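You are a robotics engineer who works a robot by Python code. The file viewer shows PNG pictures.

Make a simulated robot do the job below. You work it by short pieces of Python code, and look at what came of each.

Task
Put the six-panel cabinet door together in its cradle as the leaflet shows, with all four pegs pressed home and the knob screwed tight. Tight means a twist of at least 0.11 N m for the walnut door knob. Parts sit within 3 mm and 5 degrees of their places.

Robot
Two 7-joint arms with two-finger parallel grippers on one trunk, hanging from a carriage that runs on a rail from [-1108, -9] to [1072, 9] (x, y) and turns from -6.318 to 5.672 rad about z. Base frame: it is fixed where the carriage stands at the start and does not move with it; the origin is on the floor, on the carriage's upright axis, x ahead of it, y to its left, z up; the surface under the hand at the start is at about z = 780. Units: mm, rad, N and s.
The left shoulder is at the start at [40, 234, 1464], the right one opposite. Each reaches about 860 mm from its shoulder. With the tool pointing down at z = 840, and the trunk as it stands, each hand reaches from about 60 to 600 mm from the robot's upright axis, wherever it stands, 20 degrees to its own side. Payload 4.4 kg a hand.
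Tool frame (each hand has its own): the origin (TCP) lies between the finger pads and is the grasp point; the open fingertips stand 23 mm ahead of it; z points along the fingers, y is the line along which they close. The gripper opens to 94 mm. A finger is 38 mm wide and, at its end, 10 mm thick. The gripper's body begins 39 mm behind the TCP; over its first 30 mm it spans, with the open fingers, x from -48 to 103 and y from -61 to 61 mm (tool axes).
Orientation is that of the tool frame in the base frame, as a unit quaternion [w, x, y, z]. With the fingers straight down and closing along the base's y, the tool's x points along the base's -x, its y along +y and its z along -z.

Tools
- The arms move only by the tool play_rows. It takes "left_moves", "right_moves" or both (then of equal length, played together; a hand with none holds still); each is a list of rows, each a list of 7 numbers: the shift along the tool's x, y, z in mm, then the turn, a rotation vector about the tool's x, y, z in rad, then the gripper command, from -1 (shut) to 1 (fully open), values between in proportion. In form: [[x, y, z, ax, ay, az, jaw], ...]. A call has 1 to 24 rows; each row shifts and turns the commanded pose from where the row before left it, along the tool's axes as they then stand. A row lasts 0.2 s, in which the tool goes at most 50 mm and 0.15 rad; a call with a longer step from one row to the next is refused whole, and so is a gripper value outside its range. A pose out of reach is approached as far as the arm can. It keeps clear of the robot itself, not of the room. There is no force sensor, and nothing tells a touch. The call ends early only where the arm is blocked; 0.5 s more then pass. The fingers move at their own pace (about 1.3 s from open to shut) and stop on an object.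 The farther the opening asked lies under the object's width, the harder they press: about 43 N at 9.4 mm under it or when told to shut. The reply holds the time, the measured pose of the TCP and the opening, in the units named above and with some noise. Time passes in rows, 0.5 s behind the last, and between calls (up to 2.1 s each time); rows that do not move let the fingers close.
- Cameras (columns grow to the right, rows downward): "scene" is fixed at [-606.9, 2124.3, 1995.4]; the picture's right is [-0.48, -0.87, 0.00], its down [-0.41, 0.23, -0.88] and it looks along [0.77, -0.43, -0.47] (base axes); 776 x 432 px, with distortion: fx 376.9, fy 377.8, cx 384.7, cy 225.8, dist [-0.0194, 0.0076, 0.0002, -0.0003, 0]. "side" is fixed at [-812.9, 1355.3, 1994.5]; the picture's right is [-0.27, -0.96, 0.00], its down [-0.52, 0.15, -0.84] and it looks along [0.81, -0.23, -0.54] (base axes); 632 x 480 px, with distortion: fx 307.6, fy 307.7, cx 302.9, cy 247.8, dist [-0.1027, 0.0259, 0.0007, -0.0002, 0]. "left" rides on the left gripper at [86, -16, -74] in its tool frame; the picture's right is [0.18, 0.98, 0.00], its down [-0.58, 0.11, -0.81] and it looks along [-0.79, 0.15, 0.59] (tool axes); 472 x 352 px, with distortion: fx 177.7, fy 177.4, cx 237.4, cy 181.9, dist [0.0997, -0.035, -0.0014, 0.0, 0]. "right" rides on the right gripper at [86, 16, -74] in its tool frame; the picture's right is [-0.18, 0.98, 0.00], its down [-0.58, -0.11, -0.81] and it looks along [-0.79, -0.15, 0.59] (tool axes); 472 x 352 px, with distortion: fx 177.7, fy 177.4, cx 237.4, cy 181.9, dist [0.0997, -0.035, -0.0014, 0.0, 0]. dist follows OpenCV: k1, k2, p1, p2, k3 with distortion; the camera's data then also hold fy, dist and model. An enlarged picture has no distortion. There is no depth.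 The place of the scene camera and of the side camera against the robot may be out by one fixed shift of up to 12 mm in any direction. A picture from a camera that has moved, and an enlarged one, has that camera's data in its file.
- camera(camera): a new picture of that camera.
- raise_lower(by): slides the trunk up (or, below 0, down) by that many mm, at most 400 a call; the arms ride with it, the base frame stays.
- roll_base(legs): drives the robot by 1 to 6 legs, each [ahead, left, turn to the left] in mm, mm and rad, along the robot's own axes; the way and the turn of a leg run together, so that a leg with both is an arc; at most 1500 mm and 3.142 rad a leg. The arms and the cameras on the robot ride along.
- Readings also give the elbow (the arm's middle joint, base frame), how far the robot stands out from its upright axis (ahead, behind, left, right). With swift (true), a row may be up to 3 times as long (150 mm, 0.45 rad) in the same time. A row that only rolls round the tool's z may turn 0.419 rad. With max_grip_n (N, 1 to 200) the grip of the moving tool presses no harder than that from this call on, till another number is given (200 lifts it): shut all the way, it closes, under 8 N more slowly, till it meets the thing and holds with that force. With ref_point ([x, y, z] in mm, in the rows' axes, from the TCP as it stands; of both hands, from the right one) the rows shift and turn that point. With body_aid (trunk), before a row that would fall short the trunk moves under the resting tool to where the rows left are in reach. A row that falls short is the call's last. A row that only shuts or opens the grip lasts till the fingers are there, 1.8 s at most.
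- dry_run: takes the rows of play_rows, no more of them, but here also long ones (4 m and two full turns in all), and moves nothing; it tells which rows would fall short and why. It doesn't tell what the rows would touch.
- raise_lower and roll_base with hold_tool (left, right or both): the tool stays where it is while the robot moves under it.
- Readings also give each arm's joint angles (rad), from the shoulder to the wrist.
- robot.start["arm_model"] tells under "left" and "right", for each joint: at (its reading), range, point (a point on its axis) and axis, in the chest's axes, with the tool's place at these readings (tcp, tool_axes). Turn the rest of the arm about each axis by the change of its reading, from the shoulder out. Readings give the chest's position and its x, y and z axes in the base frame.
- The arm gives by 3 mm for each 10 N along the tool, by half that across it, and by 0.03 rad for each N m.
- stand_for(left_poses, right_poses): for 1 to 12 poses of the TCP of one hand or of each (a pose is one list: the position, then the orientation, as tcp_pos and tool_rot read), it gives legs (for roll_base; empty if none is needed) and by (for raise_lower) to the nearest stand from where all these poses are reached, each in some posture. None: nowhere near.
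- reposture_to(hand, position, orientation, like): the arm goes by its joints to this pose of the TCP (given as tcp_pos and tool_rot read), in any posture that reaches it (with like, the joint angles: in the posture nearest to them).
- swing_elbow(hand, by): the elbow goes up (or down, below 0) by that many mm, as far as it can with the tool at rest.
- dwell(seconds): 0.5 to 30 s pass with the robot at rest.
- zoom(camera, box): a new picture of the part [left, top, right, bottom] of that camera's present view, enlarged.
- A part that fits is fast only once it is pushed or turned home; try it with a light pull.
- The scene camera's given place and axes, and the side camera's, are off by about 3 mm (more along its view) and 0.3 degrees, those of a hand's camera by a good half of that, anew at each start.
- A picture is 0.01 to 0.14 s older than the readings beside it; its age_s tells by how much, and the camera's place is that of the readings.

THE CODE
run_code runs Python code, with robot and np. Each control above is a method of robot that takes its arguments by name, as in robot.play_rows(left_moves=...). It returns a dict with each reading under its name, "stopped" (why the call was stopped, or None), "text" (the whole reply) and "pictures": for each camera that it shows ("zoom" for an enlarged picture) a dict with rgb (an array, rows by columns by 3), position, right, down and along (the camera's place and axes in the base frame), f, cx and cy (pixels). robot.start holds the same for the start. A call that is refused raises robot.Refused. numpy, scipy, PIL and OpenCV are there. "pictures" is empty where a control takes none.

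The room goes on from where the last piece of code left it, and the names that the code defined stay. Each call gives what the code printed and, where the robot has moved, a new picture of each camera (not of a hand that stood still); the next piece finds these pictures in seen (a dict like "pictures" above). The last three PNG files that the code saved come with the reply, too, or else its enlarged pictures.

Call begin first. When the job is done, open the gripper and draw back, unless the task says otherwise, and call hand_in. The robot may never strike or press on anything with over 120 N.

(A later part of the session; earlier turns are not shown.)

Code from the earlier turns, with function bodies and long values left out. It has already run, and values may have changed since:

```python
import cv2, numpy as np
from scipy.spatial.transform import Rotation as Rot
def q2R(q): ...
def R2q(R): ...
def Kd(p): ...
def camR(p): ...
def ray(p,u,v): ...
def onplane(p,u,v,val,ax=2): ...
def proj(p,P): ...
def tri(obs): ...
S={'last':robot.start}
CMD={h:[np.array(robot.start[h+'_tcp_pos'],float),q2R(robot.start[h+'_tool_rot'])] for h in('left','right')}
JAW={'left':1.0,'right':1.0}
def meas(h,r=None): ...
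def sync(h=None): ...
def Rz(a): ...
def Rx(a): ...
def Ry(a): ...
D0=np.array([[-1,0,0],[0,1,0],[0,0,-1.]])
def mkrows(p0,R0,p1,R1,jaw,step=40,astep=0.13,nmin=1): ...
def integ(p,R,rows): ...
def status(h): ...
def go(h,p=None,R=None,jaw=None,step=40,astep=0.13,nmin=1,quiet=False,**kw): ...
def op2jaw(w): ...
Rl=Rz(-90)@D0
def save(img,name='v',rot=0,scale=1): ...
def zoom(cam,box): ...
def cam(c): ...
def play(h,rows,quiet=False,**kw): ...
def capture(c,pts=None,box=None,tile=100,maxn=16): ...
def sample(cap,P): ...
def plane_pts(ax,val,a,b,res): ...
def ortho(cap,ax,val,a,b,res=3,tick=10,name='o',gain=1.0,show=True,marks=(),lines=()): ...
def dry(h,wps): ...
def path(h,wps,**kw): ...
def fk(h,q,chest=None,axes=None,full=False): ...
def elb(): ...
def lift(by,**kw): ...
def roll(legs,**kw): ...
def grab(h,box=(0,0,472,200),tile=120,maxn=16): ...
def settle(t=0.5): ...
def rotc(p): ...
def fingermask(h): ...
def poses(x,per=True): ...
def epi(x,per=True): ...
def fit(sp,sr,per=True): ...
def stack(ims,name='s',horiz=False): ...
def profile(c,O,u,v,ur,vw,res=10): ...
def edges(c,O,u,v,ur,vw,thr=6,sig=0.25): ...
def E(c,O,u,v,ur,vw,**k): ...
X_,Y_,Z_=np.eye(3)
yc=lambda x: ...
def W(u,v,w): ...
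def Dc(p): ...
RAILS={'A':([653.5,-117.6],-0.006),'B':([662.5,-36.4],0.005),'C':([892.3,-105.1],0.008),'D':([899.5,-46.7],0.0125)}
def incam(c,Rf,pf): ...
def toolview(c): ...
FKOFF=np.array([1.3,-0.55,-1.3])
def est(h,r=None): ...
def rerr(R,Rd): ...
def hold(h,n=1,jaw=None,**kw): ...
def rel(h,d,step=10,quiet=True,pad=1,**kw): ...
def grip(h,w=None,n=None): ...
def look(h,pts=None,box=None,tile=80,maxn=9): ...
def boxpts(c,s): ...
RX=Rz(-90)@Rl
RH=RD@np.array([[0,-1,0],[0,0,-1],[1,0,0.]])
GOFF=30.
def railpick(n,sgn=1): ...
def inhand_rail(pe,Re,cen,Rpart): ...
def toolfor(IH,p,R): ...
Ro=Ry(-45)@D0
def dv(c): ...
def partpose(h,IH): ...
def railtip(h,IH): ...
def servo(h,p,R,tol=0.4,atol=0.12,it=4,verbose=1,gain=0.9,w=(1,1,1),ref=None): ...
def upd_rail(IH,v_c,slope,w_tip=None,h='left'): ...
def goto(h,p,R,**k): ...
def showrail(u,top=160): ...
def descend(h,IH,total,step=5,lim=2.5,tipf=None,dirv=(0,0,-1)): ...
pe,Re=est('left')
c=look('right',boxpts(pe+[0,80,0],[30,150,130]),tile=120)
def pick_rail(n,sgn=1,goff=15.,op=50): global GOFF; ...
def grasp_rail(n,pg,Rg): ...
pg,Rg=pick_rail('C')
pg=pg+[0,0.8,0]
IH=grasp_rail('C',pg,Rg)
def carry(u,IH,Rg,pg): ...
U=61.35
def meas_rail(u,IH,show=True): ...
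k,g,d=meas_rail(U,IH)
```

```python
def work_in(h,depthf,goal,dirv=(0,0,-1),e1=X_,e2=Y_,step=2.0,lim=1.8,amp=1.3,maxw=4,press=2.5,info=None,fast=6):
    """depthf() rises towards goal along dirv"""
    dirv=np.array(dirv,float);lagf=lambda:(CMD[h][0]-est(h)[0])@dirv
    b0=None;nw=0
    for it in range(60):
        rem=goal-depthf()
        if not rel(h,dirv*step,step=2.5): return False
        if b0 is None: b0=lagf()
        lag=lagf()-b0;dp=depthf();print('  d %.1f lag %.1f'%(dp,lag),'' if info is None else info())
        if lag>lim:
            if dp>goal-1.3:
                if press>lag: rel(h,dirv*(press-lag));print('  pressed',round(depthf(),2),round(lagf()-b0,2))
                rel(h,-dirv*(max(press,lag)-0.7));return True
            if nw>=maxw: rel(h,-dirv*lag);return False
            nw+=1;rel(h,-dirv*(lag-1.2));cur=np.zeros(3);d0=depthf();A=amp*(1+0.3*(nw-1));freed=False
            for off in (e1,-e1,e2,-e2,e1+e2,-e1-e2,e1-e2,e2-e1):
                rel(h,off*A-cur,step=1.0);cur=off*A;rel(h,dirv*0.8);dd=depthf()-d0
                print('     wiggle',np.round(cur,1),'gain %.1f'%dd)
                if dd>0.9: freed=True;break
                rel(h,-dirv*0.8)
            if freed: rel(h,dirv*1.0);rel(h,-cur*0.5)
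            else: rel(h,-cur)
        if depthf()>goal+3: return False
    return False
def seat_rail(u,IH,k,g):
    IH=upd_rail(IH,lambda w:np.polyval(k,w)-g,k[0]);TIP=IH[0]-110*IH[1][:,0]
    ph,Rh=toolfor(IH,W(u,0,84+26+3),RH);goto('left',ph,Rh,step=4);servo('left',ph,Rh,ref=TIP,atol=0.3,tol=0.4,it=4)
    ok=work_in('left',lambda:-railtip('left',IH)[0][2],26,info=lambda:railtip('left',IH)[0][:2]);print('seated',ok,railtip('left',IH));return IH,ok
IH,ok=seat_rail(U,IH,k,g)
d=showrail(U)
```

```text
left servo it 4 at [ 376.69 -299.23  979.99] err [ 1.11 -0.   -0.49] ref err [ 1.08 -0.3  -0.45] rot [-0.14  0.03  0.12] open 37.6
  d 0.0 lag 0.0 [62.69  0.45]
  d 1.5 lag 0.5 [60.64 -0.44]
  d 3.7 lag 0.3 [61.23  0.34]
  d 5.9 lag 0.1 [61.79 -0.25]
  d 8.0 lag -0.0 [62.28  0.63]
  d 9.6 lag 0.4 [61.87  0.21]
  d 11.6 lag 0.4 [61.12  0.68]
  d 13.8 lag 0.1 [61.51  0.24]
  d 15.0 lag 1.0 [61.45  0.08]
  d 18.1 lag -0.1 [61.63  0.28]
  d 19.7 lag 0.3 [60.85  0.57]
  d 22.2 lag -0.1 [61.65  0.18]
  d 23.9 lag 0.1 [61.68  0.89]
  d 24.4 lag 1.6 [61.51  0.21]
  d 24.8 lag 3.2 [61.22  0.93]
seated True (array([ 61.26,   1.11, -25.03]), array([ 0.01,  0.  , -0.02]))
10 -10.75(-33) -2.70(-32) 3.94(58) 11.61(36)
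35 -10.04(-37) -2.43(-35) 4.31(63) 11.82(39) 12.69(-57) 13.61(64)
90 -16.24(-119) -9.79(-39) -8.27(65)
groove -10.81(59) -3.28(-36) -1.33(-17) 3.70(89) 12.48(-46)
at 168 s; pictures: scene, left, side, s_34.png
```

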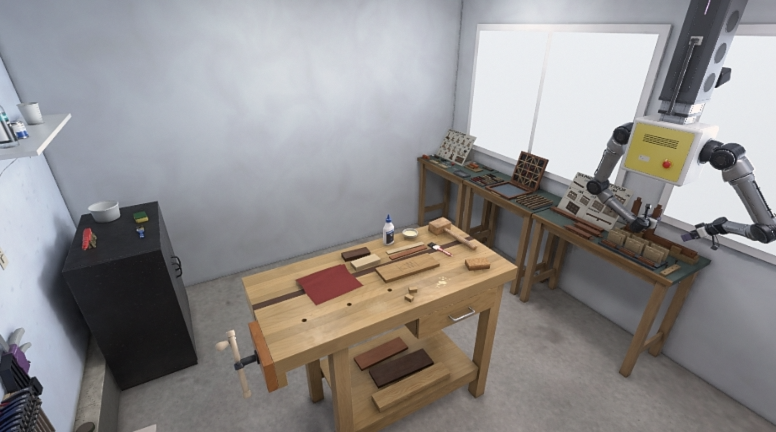

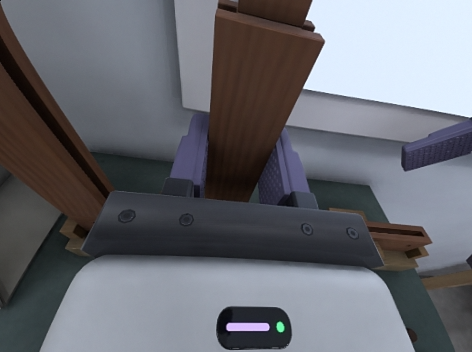

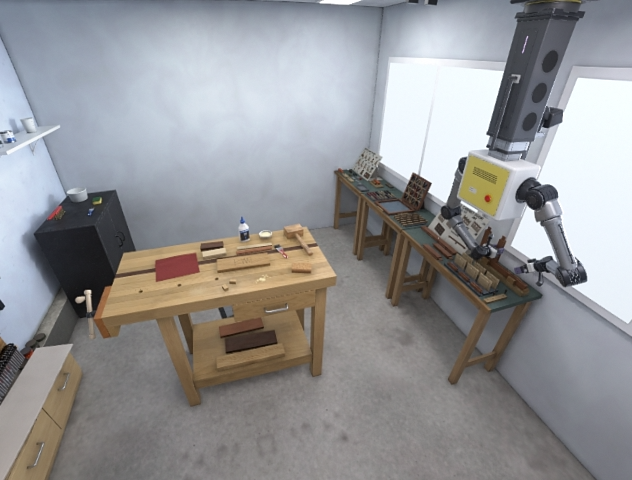

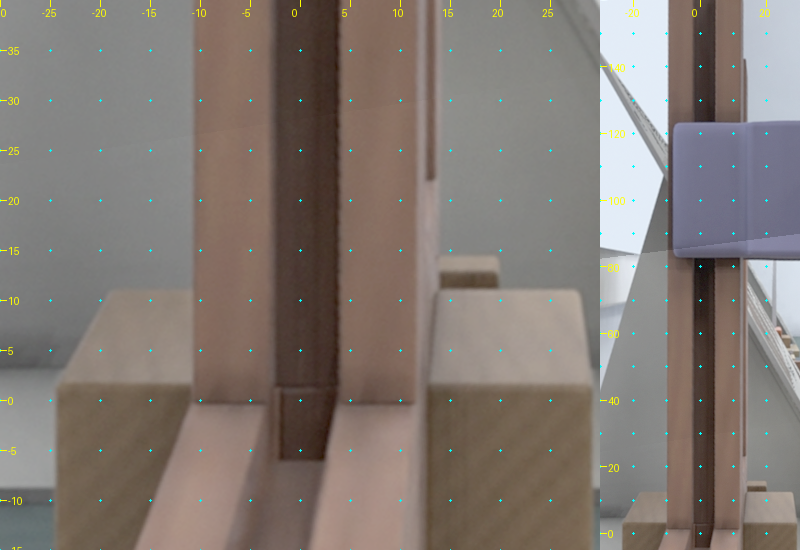

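```python
def leave_rail():
    grip('left',56);rel('left',[0,45,0],step=15);rel('left',[0,60,80],step=30)
    path('left',[([600,-170,1060],RH),([720,-80,1020],Rz(-90)@RX)],quiet=True)
leave_rail()
pg,Rg=pick_rail('B');elb()
save(cam('left')['rgb'])
```

```text
left opening 56.4
left servo it 2 at [676.99 -35.35 855.35] err [-0.51  0.98 -0.15] ref err [-0.51  0.98 -0.15] rot [ 0.01  0.05 -0.4 ] open 50.3
ends 577.34(12) | 741.66(-37) 743.28(-59) expect 578.5 746.5
sides -54.20(58) -16.40(-46) expect -55.15 -17.15
elbows [868.6, -23.3, 1282.3] [-165.8, -109.4, 1185.2] out [378.0, 94.0, 632.0, 555.0] chest [309.1, 3.2, 1468.6] trunk [-686.0, 84.0]
at 181 s; pictures: scene, left, side, v_35.png
```

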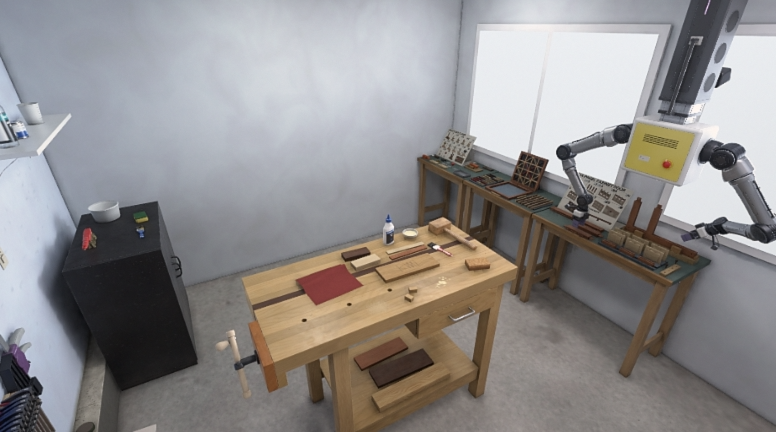

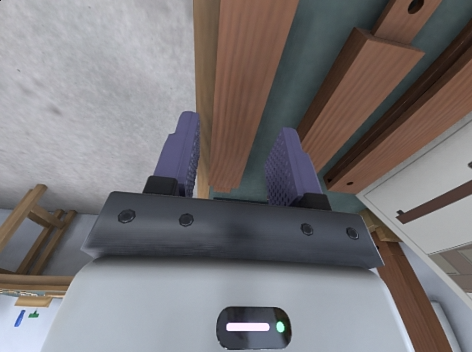

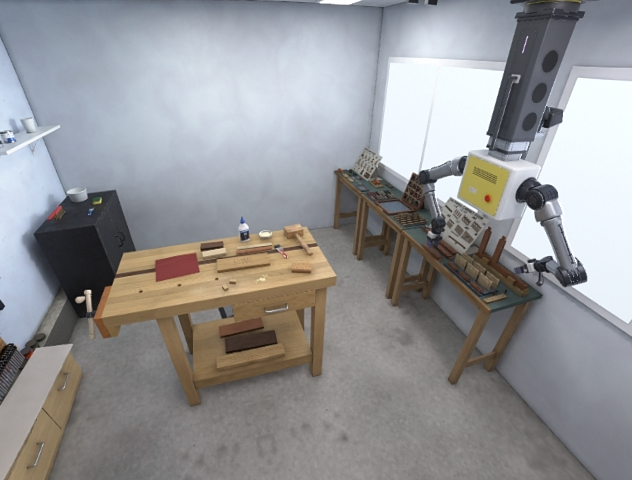

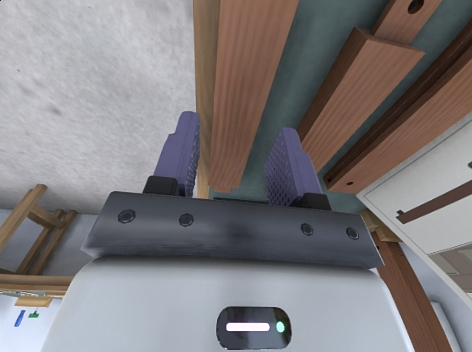

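```python
pg=pg+[0,0.4,0];RAILS['B']=([662.3,-36.0],0.005)
IH=grasp_rail('B',pg,Rg);print(IH[0])
U=-61.35
path('right',[([50,-315,935],Ro)]);elb()
carry(U,IH,Rg,pg)
k,g,d=meas_rail(U,IH)
```

```text
left servo it 1 at [677.04 -35.9  831.58] err [-0.46  0.03  0.08] ref err [-0.46  0.03  0.08] rot [0.06 0.05 0.15] open 50.3
left servo it 2 at [677.7  -35.56 805.44] err [ 0.2   0.36 -0.06] ref err [ 0.2   0.36 -0.06] rot [ 0.08 -0.01  0.15] open 50.3
left opening 37.4
[-15.49   0.    13.84]
right t 188.4 p [  49.5 -314.3  937.5] err [-0.5  0.7  2.5] rot err(deg) [-0.11 -0.18 -0.04] open 93.9 J [ 0.09  0.94 -0.86  1.66  1.7  -0.76 -1.54] stop None
elbows [870.9, -27.2, 1288.1] [-211.6, -85.3, 1233.9] out [376.0, 94.0, 636.0, 605.0] chest [309.3, 3.2, 1469.1] trunk [-686.0, 84.0]
left servo it 1 at [ 252.14 -300.09  987.23] err [-0.74  0.7  -0.77] ref err [-0.74  0.7  -0.77] rot [0.16 0.07 0.01] open 37.4
elbows [557.1, -89.7, 1097.7] [-214.5, -85.7, 1231.3] out [376.0, 94.0, 310.0, 605.0] chest [309.6, 1.7, 1468.9] trunk [-686.0, 84.0]
rail v [np.float64(1.55), np.float64(1.41), np.float64(1.39), np.float64(1.26), np.float64(1.2), np.float64(1.16)] groove -0.5149999999999999 slope deg -0.3147103935754917 tip v 2.2096797480620154
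at 198 s; pictures: scene, right, left, side, v_36.png, s_37.png
```

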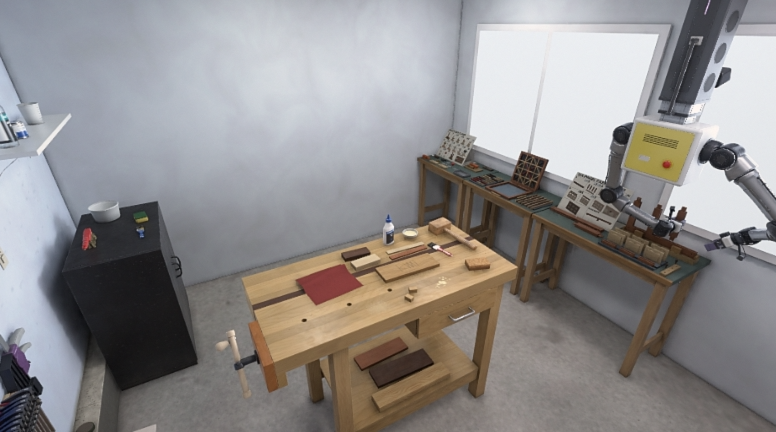

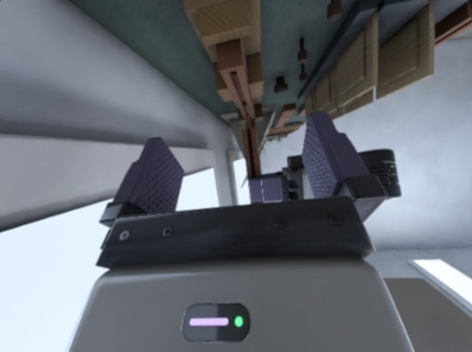

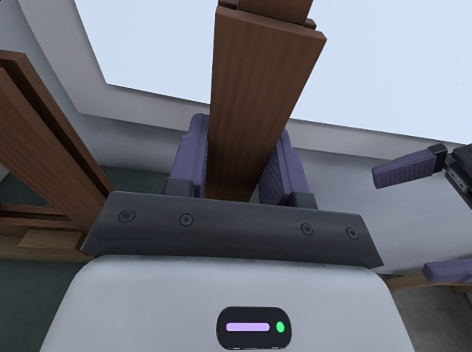

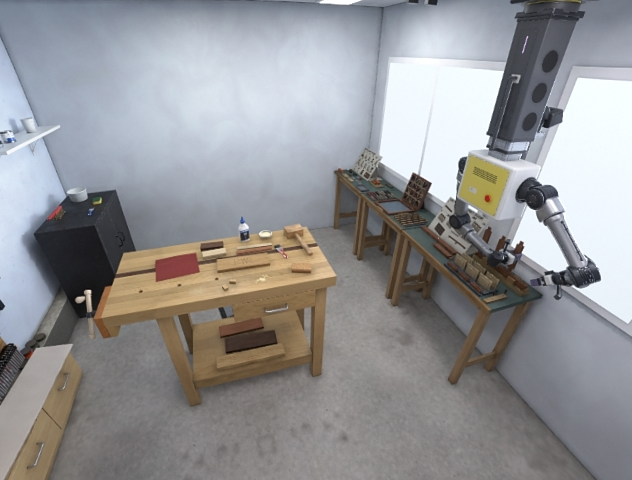

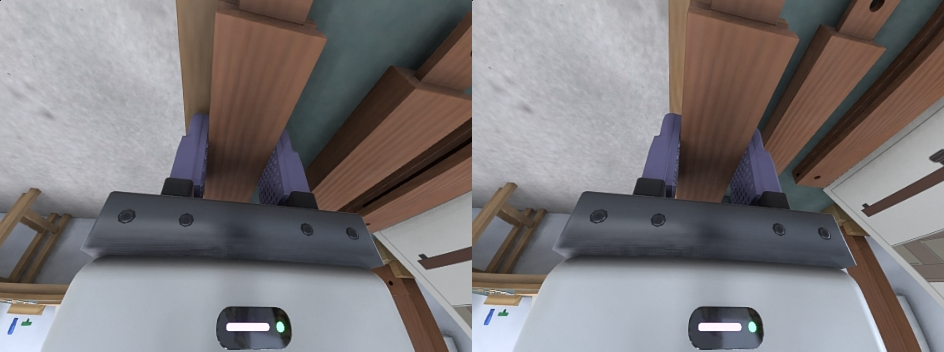

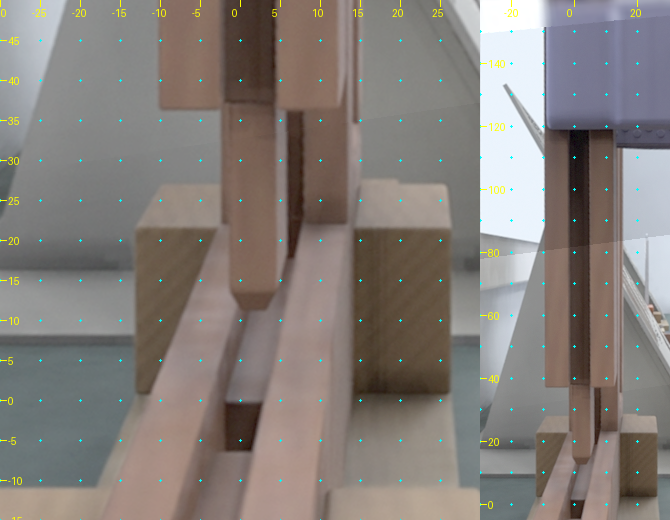

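```python
IH,ok=seat_rail(U,IH,k,g)
d=showrail(U)
```

```text
left servo it 4 at [ 253.84 -302.34  979.43] err [ 0.95 -0.74  0.46] ref err [ 1.15 -1.53  0.54] rot [-0.36 -0.09  0.05] open 37.4
  d -1.7 lag 0.0 [-60.67  -1.6 ]
  d -1.6 lag 1.9 [-60.16  -1.77]
     wiggle [1.3 0.  0. ] gain -0.0
     wiggle [-1.3 -0.  -0. ] gain 0.1
     wiggle [0.  1.3 0. ] gain -0.4
     wiggle [-0.  -1.3 -0. ] gain 0.2
     wiggle [1.3 1.3 0. ] gain -0.5
     wiggle [-1.3 -1.3 -0. ] gain -0.2
     wiggle [ 1.3 -1.3  0. ] gain -0.0
     wiggle [-1.3  1.3  0. ] gain -0.0
  d -1.6 lag 3.2 [-61.43  -2.02]
     wiggle [1.7 0.  0. ] gain 0.8
     wiggle [-1.7 -0.  -0. ] gain 0.2
     wiggle [0.  1.7 0. ] gain 2.0
  d 4.7 lag -1.2 [-61.76   0.3 ]
  d 6.4 lag -0.9 [-61.4   0.5]
  d 8.3 lag -0.8 [-60.94  -0.1 ]
  d 8.6 lag 0.9 [-61.06  -0.45]
  d 8.4 lag 3.0 [-61.51   0.06]
     wiggle [2.1 0.  0. ] gain -0.3
     wiggle [-2.1 -0.  -0. ] gain 0.4
     wiggle [0.  2.1 0. ] gain -0.9
     wiggle [-0.  -2.1 -0. ] gain 0.3
     wiggle [2.1 2.1 0. ] gain -1.9
     wiggle [-2.1 -2.1 -0. ] gain 0.8
     wiggle [ 2.1 -2.1  0. ] gain -0.9
     wiggle [-2.1  2.1  0. ] gain -1.0
  d 11.6 lag 0.1 [-61.87   1.  ]
  d 14.7 lag -1.1 [-61.35   0.61]
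  d 16.7 lag -1.0 [-60.92   0.92]
  d 17.8 lag -0.2 [-61.5    0.56]
  d 20.4 lag -0.7 [-60.8    0.45]
  d 22.5 lag -0.8 [-61.33   0.81]
  d 22.8 lag 0.8 [-61.66   0.68]
  d 24.7 lag 1.0 [-61.75   0.5 ]
  d 25.1 lag 2.6 [-61.5    0.54]
seated True (array([-61.07,   0.49, -25.04]), array([-0.31,  0.05, -0.02]))
10 -13.60(-56) -11.77(18) -3.52(-28) 3.04(48) 10.69(32) 13.41(-45)
35 -10.72(-30) -2.96(-35) 3.60(66) 11.12(38) 12.06(-50) 13.17(54) 14.36(17)
90 -10.14(-232) -9.27(100) -8.41(-65) 12.10(55) 12.96(-49)
groove -13.65(27) -4.05(-39) -2.23(-14) 2.87(76) 10.45(-12) 11.22(-10) 13.08(-25)
at 256 s; pictures: scene, left, side, s_38.png
```

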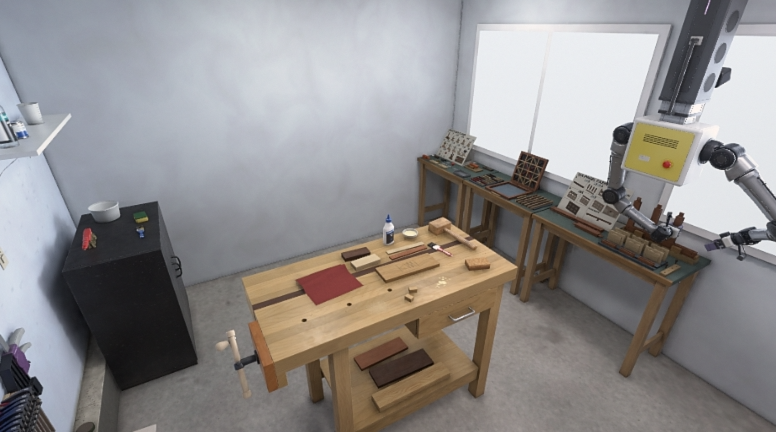

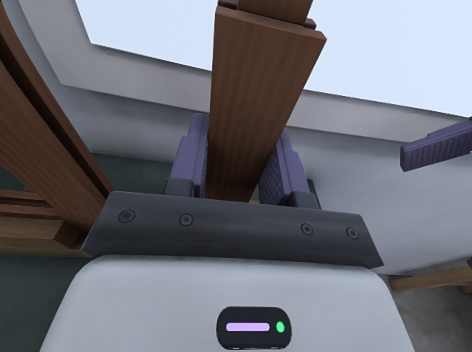

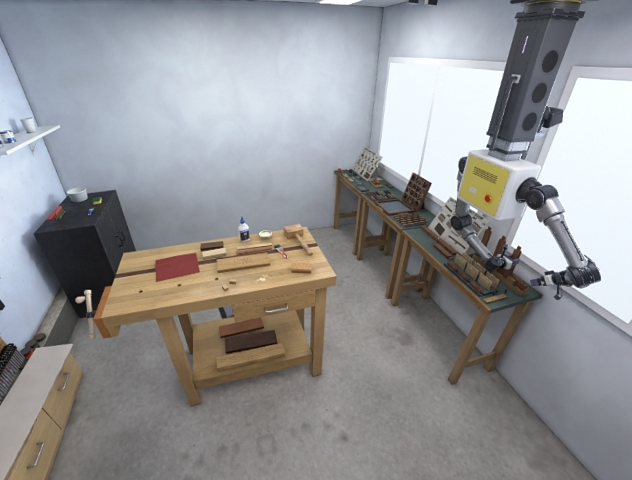

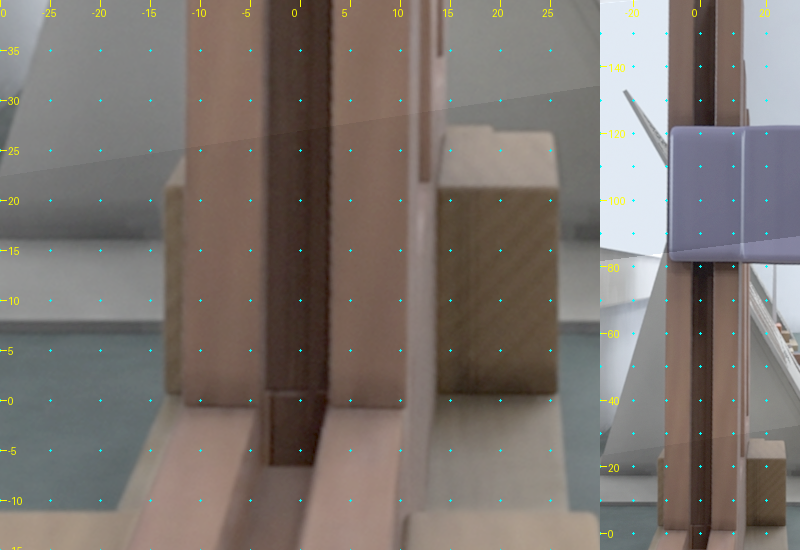

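```python
grip('left',56);rel('left',[0,45,0],step=15);rel('left',[0,40,50],step=30)
p0,R0=est('left');c0=CMD['left'][0].copy()
def fkonly(h):
    r=S['last'];return fk(h,r[h+'_joint angles'],r['chest position'],np.array(r['chest axes']).T)[0]-FKOFF
for dd in [[0,0,0]]+[[0.6,0,0]]*4+[[-0.6,0,0]]*4+[[0,0.6,0]]*4+[[0,-0.6,0]]*4+[[0,0,0]]*2:
    rel('left',dd);pe,Re=est('left');print(CMD['left'][0]-c0,'fk',fkonly('left')-p0,'read',meas('left')[0]-p0,rerr(Re,R0),S['last']['left_joint angles'],S['last']['chest position'])
```

```text
left opening 56.7
[0. 0. 0.] fk [-0.75  0.47  0.63] read [ 0.65 -1.1  -0.78] [-0.06  0.03 -0.  ] [0.021, 0.14, -1.562, 1.508, -1.559, -1.555, -1.365] [309.6, 1.7, 1468.8]
[0.6 0.  0. ] fk [-0.75  0.47  0.63] read [ 0.65 -1.1  -0.78] [-0.03  0.06 -0.09] [0.021, 0.14, -1.562, 1.508, -1.559, -1.555, -1.365] [309.6, 1.7, 1468.8]
[1.2 0.  0. ] fk [-0.75  0.47  0.63] read [ 0.65 -1.1  -0.78] [-0.03  0.06 -0.09] [0.021, 0.14, -1.562, 1.508, -1.559, -1.555, -1.365] [309.6, 1.7, 1468.8]
[1.8 0.  0. ] fk [ 0.48 -0.46  0.73] read [ 1.45 -0.6  -0.58] [-0.09 -0.03  0.09] [0.023, 0.143, -1.562, 1.51, -1.559, -1.555, -1.365] [309.6, 1.7, 1468.8]
[2.4 0.  0. ] fk [ 0.48 -0.46  0.73] read [ 1.45 -0.6  -0.48] [-0.06 -0.   -0.06] [0.023, 0.143, -1.562, 1.51, -1.559, -1.555, -1.365] [309.6, 1.7, 1468.8]
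[1.8 0.  0. ] fk [ 0.48 -0.46  0.73] read [ 1.45 -0.6  -0.48] [-0.06 -0.   -0.  ] [0.023, 0.143, -1.562, 1.51, -1.559, -1.555, -1.365] [309.6, 1.7, 1468.8]
[1.2 0.  0. ] fk [-0.18 -1.18  0.37] read [1.35 0.1  0.22] [-0.03  0.03  0.04] [0.023, 0.141, -1.56, 1.508, -1.557, -1.553, -1.365] [309.6, 1.7, 1468.8]
[0.6 0.  0. ] fk [-0.67 -1.19  0.35] read [ 0.25 -0.6  -0.28] [-0.05 -0.03  0.  ] [0.023, 0.14, -1.56, 1.506, -1.559, -1.553, -1.365] [309.5, 1.7, 1468.8]
[0. 0. 0.] fk [-1.21 -1.2  -0.02] read [-0.45 -1.8  -1.48] [-0.08  0.   -0.02] [0.023, 0.138, -1.56, 1.504, -1.557, -1.553, -1.365] [309.6, 1.7, 1468.8]
[0.  0.6 0. ] fk [-1.47 -1.14  0.91] read [ 0.45  0.4  -0.38] [-0.14  0.11 -0.03] [0.023, 0.138, -1.56, 1.506, -1.559, -1.553, -1.363] [309.6, 1.7, 1468.8]
[0.  1.2 0. ] fk [-0.53 -1.19  0.35] read [ 0.55  0.4  -0.48] [-0.14  0.06 -0.03] [0.023, 0.14, -1.56, 1.506, -1.559, -1.553, -1.363] [309.6, 1.7, 1468.8]
[0.  1.8 0. ] fk [-0.59  0.51  0.14] read [ 1.75  0.8  -1.38] [-0.05  0.06  0.02] [0.021, 0.14, -1.562, 1.506, -1.56, -1.555, -1.363] [309.6, 1.7, 1468.8]
[0.  2.4 0. ] fk [-1.45  1.4  -0.24] read [ 0.45  1.5  -1.58] [ 0.   -0.06 -0.03] [0.019, 0.138, -1.562, 1.504, -1.56, -1.555, -1.365] [309.5, 1.7, 1468.8]
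[0.  1.8 0. ] fk [-1.35  1.4  -0.24] read [ 0.45  1.5  -1.58] [0.   0.   0.02] [0.019, 0.138, -1.562, 1.504, -1.56, -1.555, -1.365] [309.6, 1.7, 1468.8]
[0.  1.2 0. ] fk [-0.93 -0.23  1.25] read [-0.25  0.    0.52] [-0.05  0.03 -0.06] [0.021, 0.14, -1.56, 1.51, -1.559, -1.553, -1.367] [309.6, 1.7, 1468.8]
[0.  0.6 0. ] fk [-1.66 -1.53  1.56] read [-0.75 -1.2  -0.98] [-0.08  0.06  0.03] [0.023, 0.138, -1.559, 1.508, -1.559, -1.552, -1.367] [309.6, 1.7, 1468.8]
[0. 0. 0.] fk [-1.66 -1.53  1.56] read [-0.75 -1.2  -0.98] [-0.08  0.06  0.03] [0.023, 0.138, -1.559, 1.508, -1.559, -1.552, -1.367] [309.6, 1.7, 1468.8]
[0. 0. 0.] fk [-1.66 -1.53  1.56] read [-0.85 -1.2  -0.88] [-0.08  0.06  0.03] [0.023, 0.138, -1.559, 1.508, -1.559, -1.552, -1.367] [309.6, 1.7, 1468.8]
[0. 0. 0.] fk [-1.66 -1.53  1.56] read [-0.85 -1.2  -0.88] [-0.08  0.06  0.03] [0.023, 0.138, -1.559, 1.508, -1.559, -1.552, -1.367] [309.6, 1.7, 1468.8]
at 270 s; pictures: scene, left, side
```

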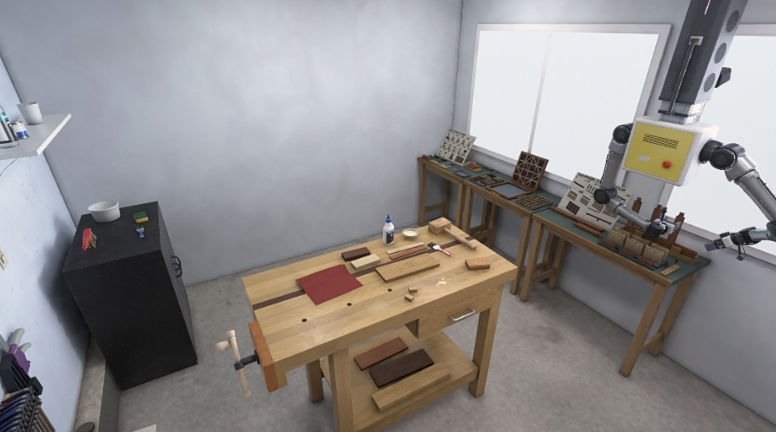

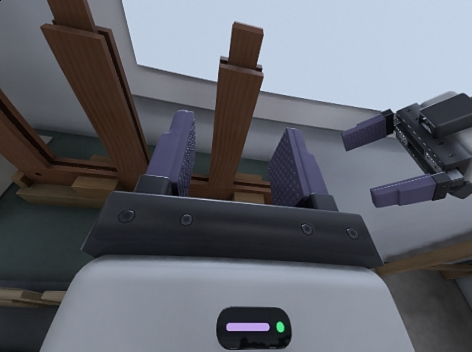

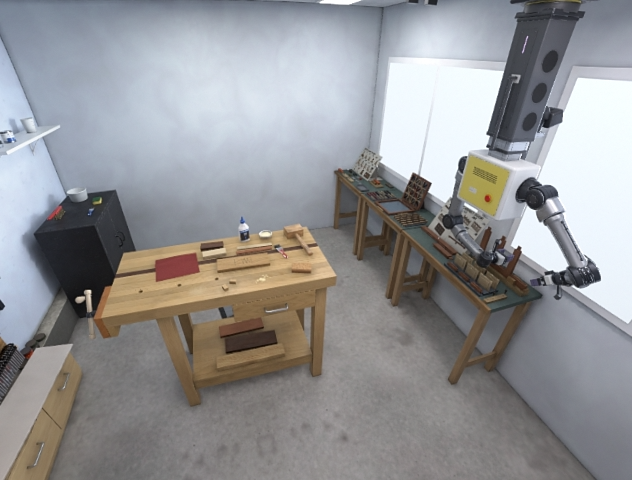

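```python
def servo(h,p,R,tol=0.6,atol=0.3,it=4,verbose=1,gain=0.65,w=(1,1,1),ref=None):
    p=np.array(p,float)
    for i in range(it+1):
        pe,Re=est(h);e=(pe-p)*w;a=rerr(Re,R)
        er=e if ref is None else (pe+Re@ref-p-R@ref)*w
        if verbose>1: print('   ',i,e,a,'ref',er)
        if (np.abs(er).max()<tol and np.abs(a).max()<atol) or i==it: break
        assert np.linalg.norm(e)<8 and np.linalg.norm(a)<3,(e,a)
        if np.abs(a).max()<atol: e=er;a=a*0
        rows=mkrows(*CMD[h],CMD[h][0]-gain*e,Rot.from_rotvec(-np.radians(a)*gain).as_matrix()@CMD[h][1],JAW[h])+[[0,0,0,0,0,0,JAW[h]]]
        if not play(h,rows,quiet=True): break
    if verbose: print(h,'servo it',i,'at',pe,'err',pe-p,'ref err',er,'rot',a,'open',S['last'][h+'_opening'])
    return er
rel('left',[0,30,50],step=30)
path('left',[([600,-170,1060],RH),([720,-80,1020],Rz(-90)@RX),([680,-100,980],RX),([660,-110,960],Rl)]);elb()
GOFF=15.;pg,Rg=railpick('A',-1)
print(dry('left',[(pg+[0,0,120],Rg),(pg,Rg)]))
```

```text
left t 281.7 p [ 659.2 -107.6  960.8] err [-0.8  2.4  0.8] rot err(deg) [ 0.24 -0.41  0.  ] open 56.7 J [-0.1   1.28 -1.21  2.21  0.3  -0.96  1.28] stop None
elbows [892.3, -28.6, 1333.9] [-212.2, -83.6, 1231.7] out [376.0, 94.0, 660.0, 605.0] chest [308.8, 2.8, 1468.4] trunk [-686.0, 84.0]
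True
at 282 s; pictures: scene, left, side
```

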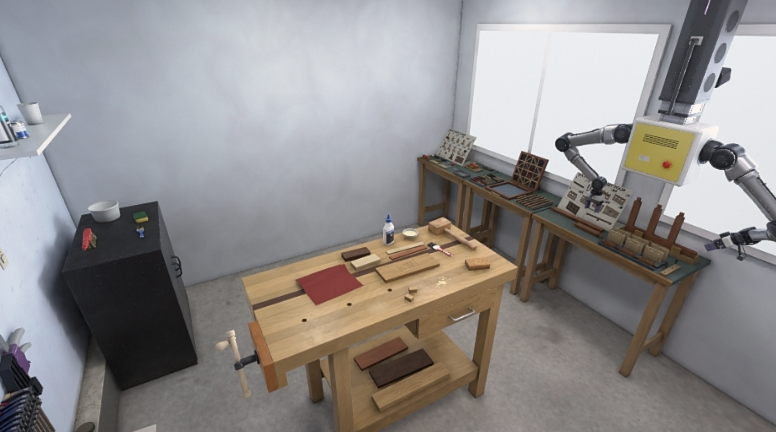

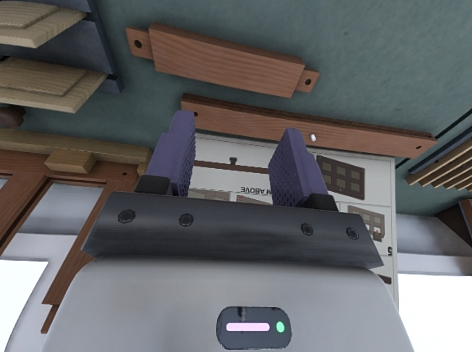

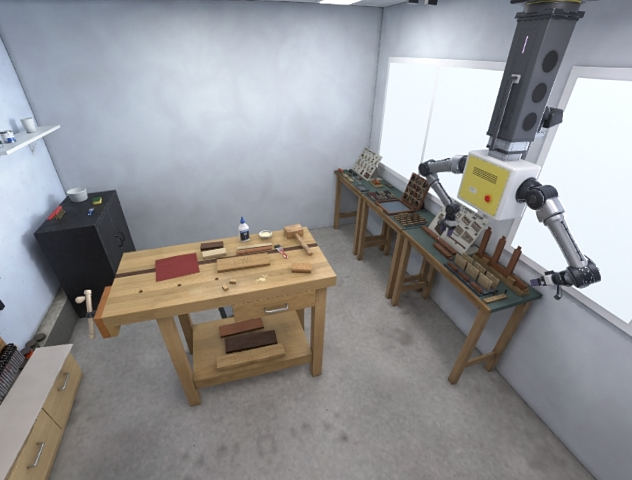

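```python
pg,Rg=pick_rail('A',-1);status('left');elb()
save(cam('left')['rgb'])
```

```text
left servo it 2 at [ 638.47 -116.55  855.68] err [-0.03  0.96  0.18] ref err [-0.03  0.96  0.18] rot [-0.15  0.2  -0.06] open 50.5
ends 572.62(40) 573.93(32) | 739.25(-10) 740.24(-24) expect 569.5 737.5
sides -136.17(69) -98.07(-34) expect -136.29999999999998 -98.3
left t 286.2 p [ 639.  -116.6  854.4] err [ 0.97  2.64 -0.87] rot err(deg) [-0.2  -0.02 -0.26] open 50.5 J [-0.29  0.96 -0.93  1.86  0.3  -0.91  2.57] stop None
elbows [834.1, 18.5, 1239.2] [-213.1, -87.6, 1232.6] out [376.0, 94.0, 609.0, 604.0] chest [310.5, 3.1, 1470.4] trunk [-686.0, 84.0]
at 286 s; pictures: scene, left, side, v_39.png
```

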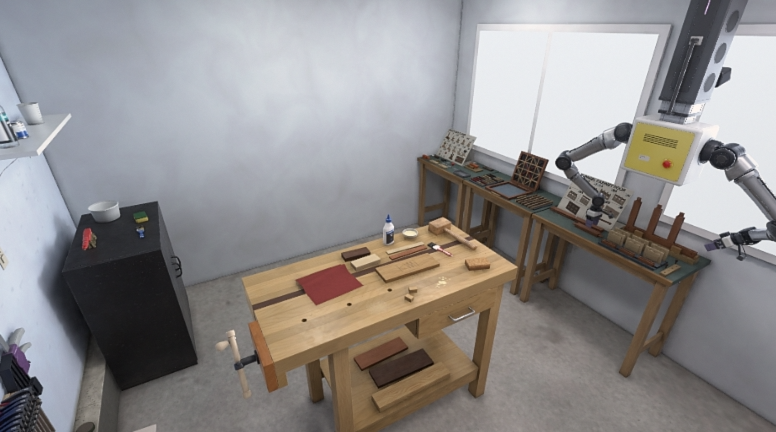

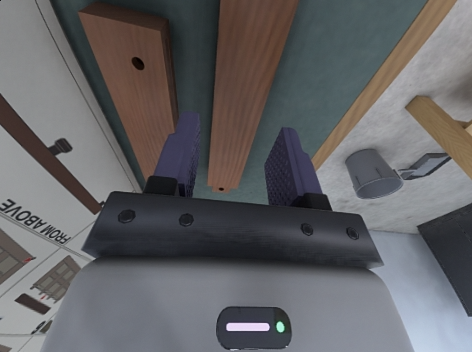

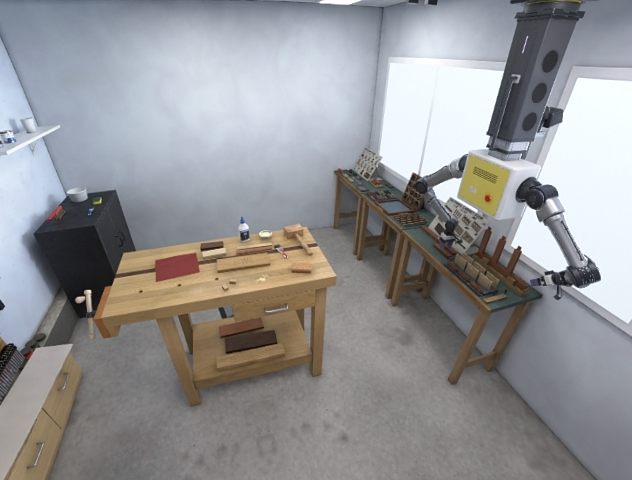

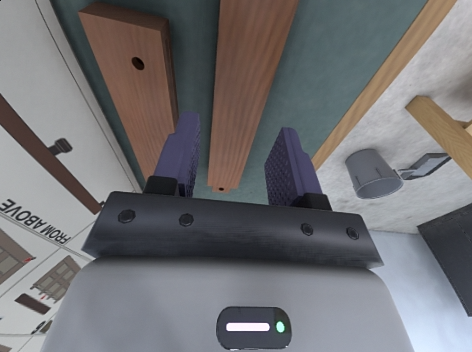

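```python
pg=pg+[0,0.2,0];RAILS['A']=([654.3,-117.4],-0.006)
IH=grasp_rail('A',pg,Rg);print(IH[0])
U=-184.0
path('right',[([-70,-305,945],Rz(-8)@Ro)]);elb()
path('left',[(pg+[0,0,150],Rg),([680,-90,990],Rl),([700,-90,1000],RX)])
carry(U,IH,RX,np.array([700,-90,850.]))
c=look('right',boxpts(W(U,0,60),[10,25,70]),tile=70);d=dv(c);print(railtip('left',IH))
stack([ortho(d,0,U-12,(-30,30),(50,-15),res=8,tick=5,gain=1.8,show=False),ortho(d,0,U-19,(-30,30),(160,-5),res=520/165,gain=1.8,show=False)[:520]],horiz=True)
for w in (20,30,45,60,80,100): print(w,E(d,[U-19 if w>38 else U-12,0,w],Y_,Z_,(-22,22),2,thr=8))
print('stile end',E(d,[-203,0,-6],Y_,Z_,(-16,16),3,thr=6),'groove',E(d,[U,0,0],Y_,X_,(-14,14),6,thr=8))
```

```text
left servo it 2 at [ 638.63 -117.81  830.57] err [ 0.13 -0.5  -0.93] ref err [ 0.13 -0.5  -0.93] rot [-0.15  0.11 -0.1 ] open 50.5
left servo it 1 at [ 638.31 -117.26  805.75] err [-0.19  0.05  0.25] ref err [-0.19  0.05  0.25] rot [-0.19  0.16 -0.05] open 50.5
left opening 38.0
[-15.34   0.    14.13]
right t 294.4 p [ -70.  -303.7  944.2] err [ 0.   1.3 -0.8] rot err(deg) [-0.27 -0.14 -0.05] open 93.9 J [-0.1   1.08 -0.65  1.55  2.02 -0.79 -1.82] stop None
elbows [840.8, 19.6, 1244.2] [-243.8, -49.7, 1276.4] out [365.0, 94.0, 614.0, 631.0] chest [308.8, 3.0, 1469.0] trunk [-686.0, 84.0]
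left t 301.0 p [ 700.4  -87.1 1001.4] err [0.4 2.9 1.4] rot err(deg) [-0.23 -0.23  0.23] open 38.0 J [-0.12  1.48 -1.26  2.3   0.25 -0.84 -0.21] stop None
DRY 13 rows: left hand would fall short: row 11, 12, 13 (row 11: the arm would meet the robot's body; short by 8.0 mm and 0.0 rad; the last pose is in reach with the trunk moved by -100.0 mm; with body_aid the robot looks for a place from which the rows are in reach)
(array([262.22, 224.74, 136.6 ]), array([68.48, 69.62, 69.09]))
20 4.20(19) 9.64(-17) 11.29(-21) 12.82(-11) 13.59(-11) 15.87(40) 21.38(-19)
30 -15.57(-9) -14.91(-9) -13.94(-8) -7.91(12) -3.90(-21) 7.41(-22) 12.89(-31) 17.72(59)
45 8.31(-31) 13.72(-48) 18.43(72)
60 -2.10(11) 0.35(12) 2.07(14) 5.46(-60) 8.28(-35) 13.69(-51) 18.46(71)
80 -17.76(9) -13.67(-12) -12.70(-35) -11.17(24) -9.03(15) -4.95(11) -0.45(12) 3.87(13) 5.07(12) 6.45(11) 7.40(13) 8.38(-126) 13.66(-57) 18.40(72)
100 -12.84(-27) -12.22(-25) -11.19(24) -5.93(19) -3.25(-12) -2.41(140) 8.40(-210) 13.64(-37) 18.37(53)
stile end -13.68(-24) -9.06(16) 12.80(33) 14.74(-25) 15.41(25) groove -9.00(85) -1.54(-54) 2.28(22) 5.61(34) 12.85(-33)
at 301 s; pictures: scene, right, left, side, v_40.png, s_41.png
```

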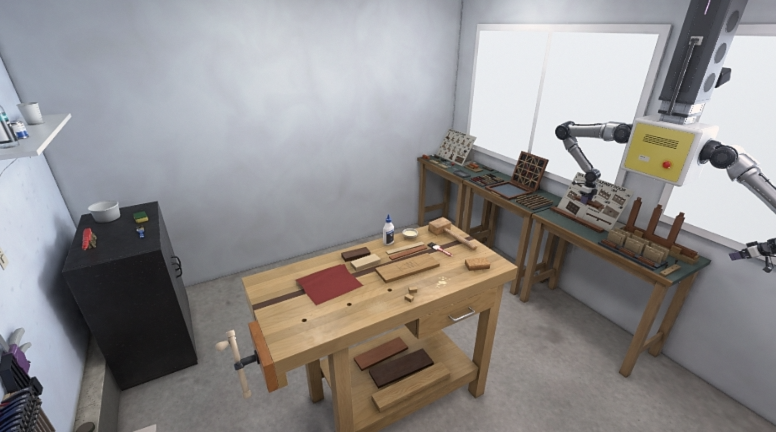

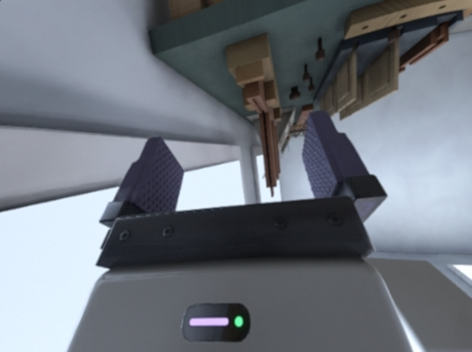

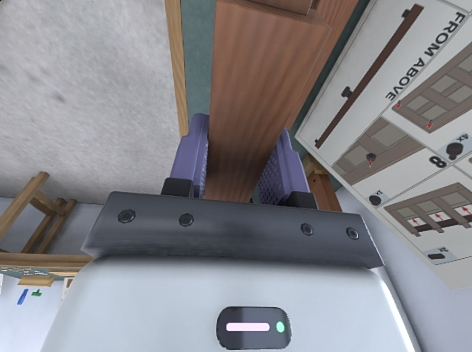

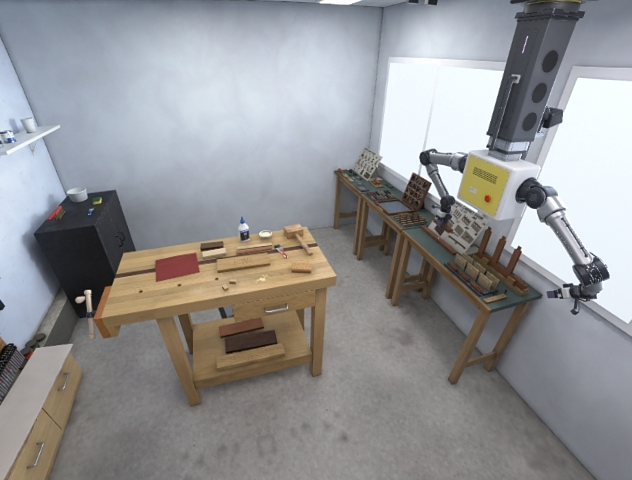

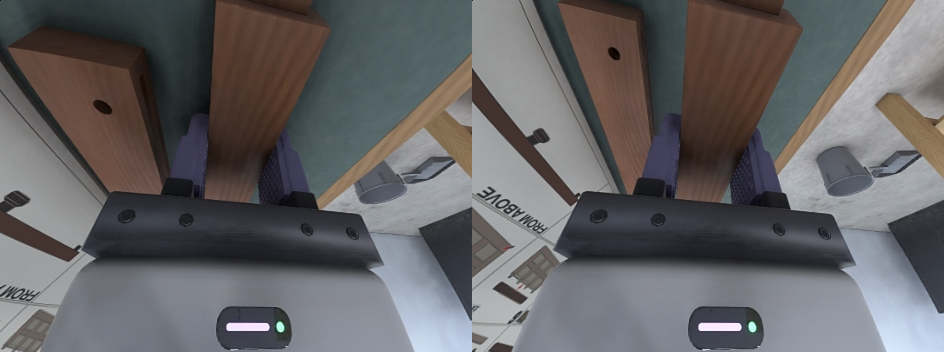

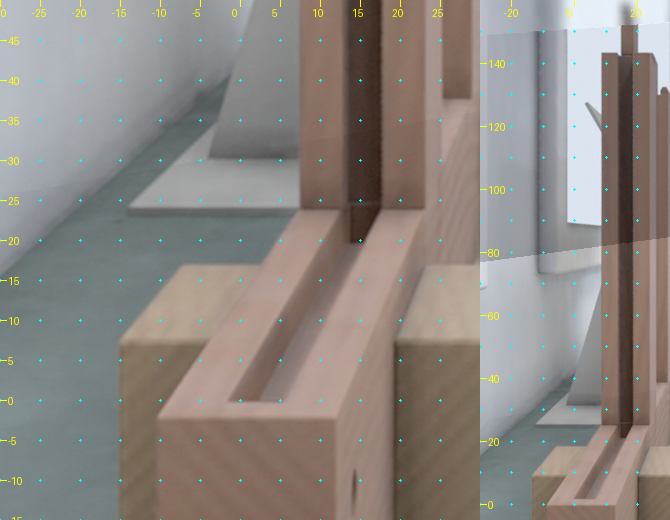

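```python
r=roll([[0,-120,0]],hold_tool='right')
carry(U,IH,RX,np.array([620,-90,850.]))
def show_outer():
    c=look('right',boxpts(W(U,0,60),[10,25,70]),tile=70);d=dv(c);print(railtip('left',IH))
    stack([ortho(d,0,U-12,(-30,30),(50,-15),res=8,tick=5,gain=1.8,show=False),ortho(d,0,U-19,(-30,30),(160,-5),res=520/165,gain=1.8,show=False)[:520]],horiz=True)
    for w in (20,30,45,60,80,100): print(w,E(d,[U-19 if w>38 else U-12,0,w],Y_,Z_,(-22,22),2,thr=8))
    print('stile end',E(d,[-203,0,-6],Y_,Z_,(-16,16),3,thr=6),'groove',E(d,[U,0,0],Y_,X_,(-14,14),6,thr=8))
show_outer()
```

```text
None [191.6, 3.2, -1.559]
elbows [790.4, -33.3, 1404.2] [-344.6, -69.3, 1242.2] out [365.0, 94.0, 676.0, 616.0] chest [188.0, 0.9, 1468.7] trunk [-687.0, 83.0]
left servo it 2 at [ 129.26 -301.03  987.61] err [-0.97  0.51 -0.23] ref err [-0.97  0.51 -0.23] rot [ 0.24  0.02 -0.03] open 38.0
elbows [434.7, -97.4, 1100.1] [-344.6, -69.3, 1242.2] out [365.0, 94.0, 309.0, 615.0] chest [188.3, 0.9, 1468.5] trunk [-687.0, 83.0]
(array([-185.01,    1.05,   11.71]), array([ 0.24,  0.02, -0.03]))
20 -1.88(17) 4.13(19) 7.68(-13) 9.71(-17) 10.75(-9) 11.96(-13) 14.01(30) 19.71(-11) 21.25(8)
30 -11.62(9) -10.12(9) -5.81(-20) -1.77(-22) 4.02(25) 5.37(-21) 6.11(21) 7.26(-33) 11.29(-25) 15.96(42) 21.42(41)
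45 -9.99(-49) 11.98(25) 15.00(-15) 16.02(-51) 16.74(39) 21.69(8)
60 -10.03(-62) 11.96(30) 16.06(-79) 16.78(42) 21.67(13)
80 -14.44(-38) -13.10(22) -11.07(10) -9.96(-35) 11.88(28) 16.00(-77) 16.72(46) 21.68(10)
100 -14.19(-35) -13.07(26) -11.01(12) -9.91(-54) 11.89(23) 15.94(-56) 16.62(54) 17.26(-15)
stile end -15.44(-22) -10.87(22) 11.11(23) 13.03(-18) 13.69(16) groove -10.52(64) -3.12(-25) 0.71(20) 4.01(25) 11.24(-15)
at 315 s; pictures: scene, left, side, s_42.png
```

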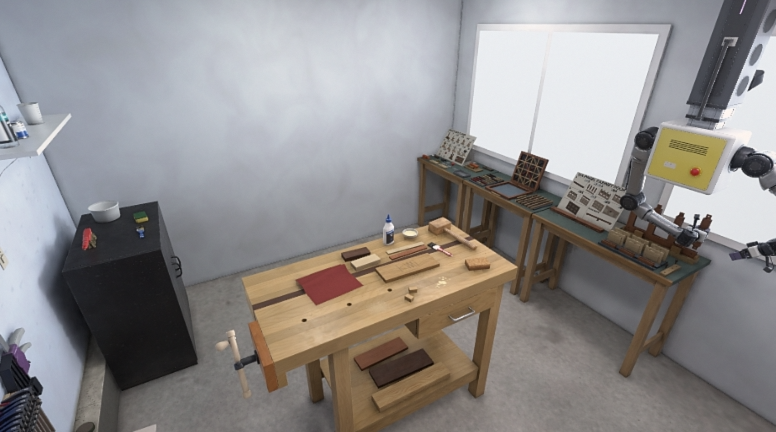

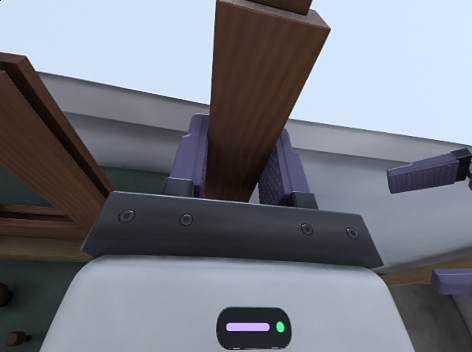

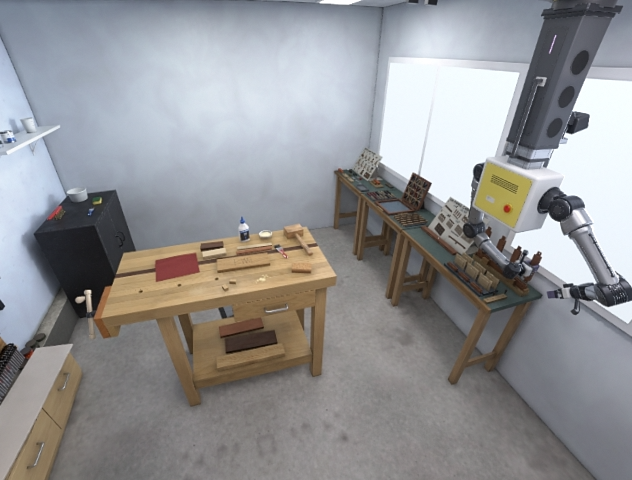

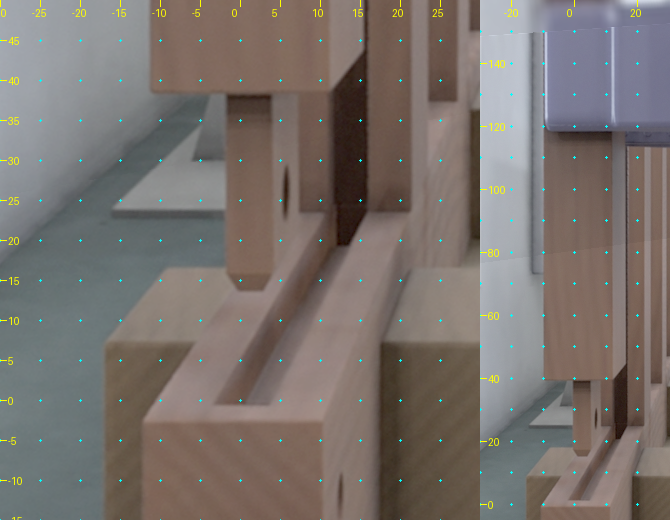

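```python
IH=upd_rail(IH,lambda w:0.75,0.0);TIP=IH[0]-110*IH[1][:,0]
ph,Rh=toolfor(IH,W(U+1.2,0,84+26+3),RH);goto('left',ph,Rh,step=4);servo('left',ph,Rh,ref=TIP)
ok=descend('left',IH,8,step=2,lim=2.0)
if ok:
    rel('left',[-1.8,0,0]);print(railtip('left',IH))
    ok=work_in('left',lambda:-railtip('left',IH)[0][2],25.5,info=lambda:railtip('left',IH)[0][:2],e1=-X_);print('seated',ok,railtip('left',IH))
show_outer()
```

```text
left servo it 4 at [ 131.37 -302.43  978.89] err [-0.07 -0.67 -0.02] ref err [-0.22 -0.94  0.01] rot [-0.12  0.07  0.03] open 38.0
  2.0 lag -1.22 [-181.86    0.62   -0.23] [-0.04  0.01  0.08]
  4.0 lag -0.11 [-182.02    0.23   -1.11] [-0.06  0.01 -0.02]
  6.0 lag -0.85 [-181.7     1.03   -3.85] [-0.04  0.01 -0.04]
  8.0 lag 0.74 [-181.6     0.71   -4.26] [-0.09 -0.14  0.13]
(array([-183.67,    0.68,   -6.77]), array([0.01, 0.01, 0.11]))
  d 8.6 lag 0.0 [-183.76    0.31]
  d 9.3 lag 1.3 [-183.97    0.32]
  d 10.9 lag 1.6 [-184.14   -0.1 ]
  d 11.4 lag 3.1 [-184.41    0.62]
     wiggle [-1.3 -0.  -0. ] gain 0.1
     wiggle [1.3 0.  0. ] gain 0.4
     wiggle [0.  1.3 0. ] gain 0.9
     wiggle [-0.  -1.3 -0. ] gain 1.4
  d 15.7 lag 0.7 [-184.93   -0.34]
  d 18.0 lag 0.4 [-184.03   -0.01]
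  d 19.5 lag 0.9 [-184.67   -0.08]
  d 22.6 lag -0.2 [-184.53   -0.95]
  d 23.7 lag 0.7 [-184.96   -1.02]
  d 25.7 lag 0.8 [-184.8    -0.82]
  d 27.8 lag 0.6 [-184.07   -1.28]
  d 27.6 lag 2.8 [-184.36   -1.5 ]
seated True (array([-184.61,   -0.86,  -27.22]), array([-0.32,  0.12, -0.1 ]))
(array([-184.61,   -0.86,  -27.22]), array([-0.32,  0.12, -0.1 ]))
20 -12.59(-17) 9.90(27) 14.58(15) 19.04(-18) 20.98(9)
30 -20.59(-9) -12.58(28) 9.88(26) 14.18(-80) 15.72(45) 21.14(44)
45 -11.12(-57) 10.73(18) 14.97(-76) 16.45(53) 21.62(36)
60 -11.07(-68) 10.86(20) 14.99(-70) 16.44(50) 21.61(42)
80 -14.44(-41) -13.05(22) -10.96(-46) -10.20(20) 10.73(16) 11.26(17) 12.02(-8)
100 -14.39(-33) -13.05(23) -10.98(-29) -10.30(107) -9.53(-83) 10.73(71) 11.65(-65)
stile end -15.33(-28) -11.36(25) 10.61(22) 12.52(-24) 13.21(21) groove 8.05(10)
at 337 s; pictures: scene, left, side, s_43.png
```

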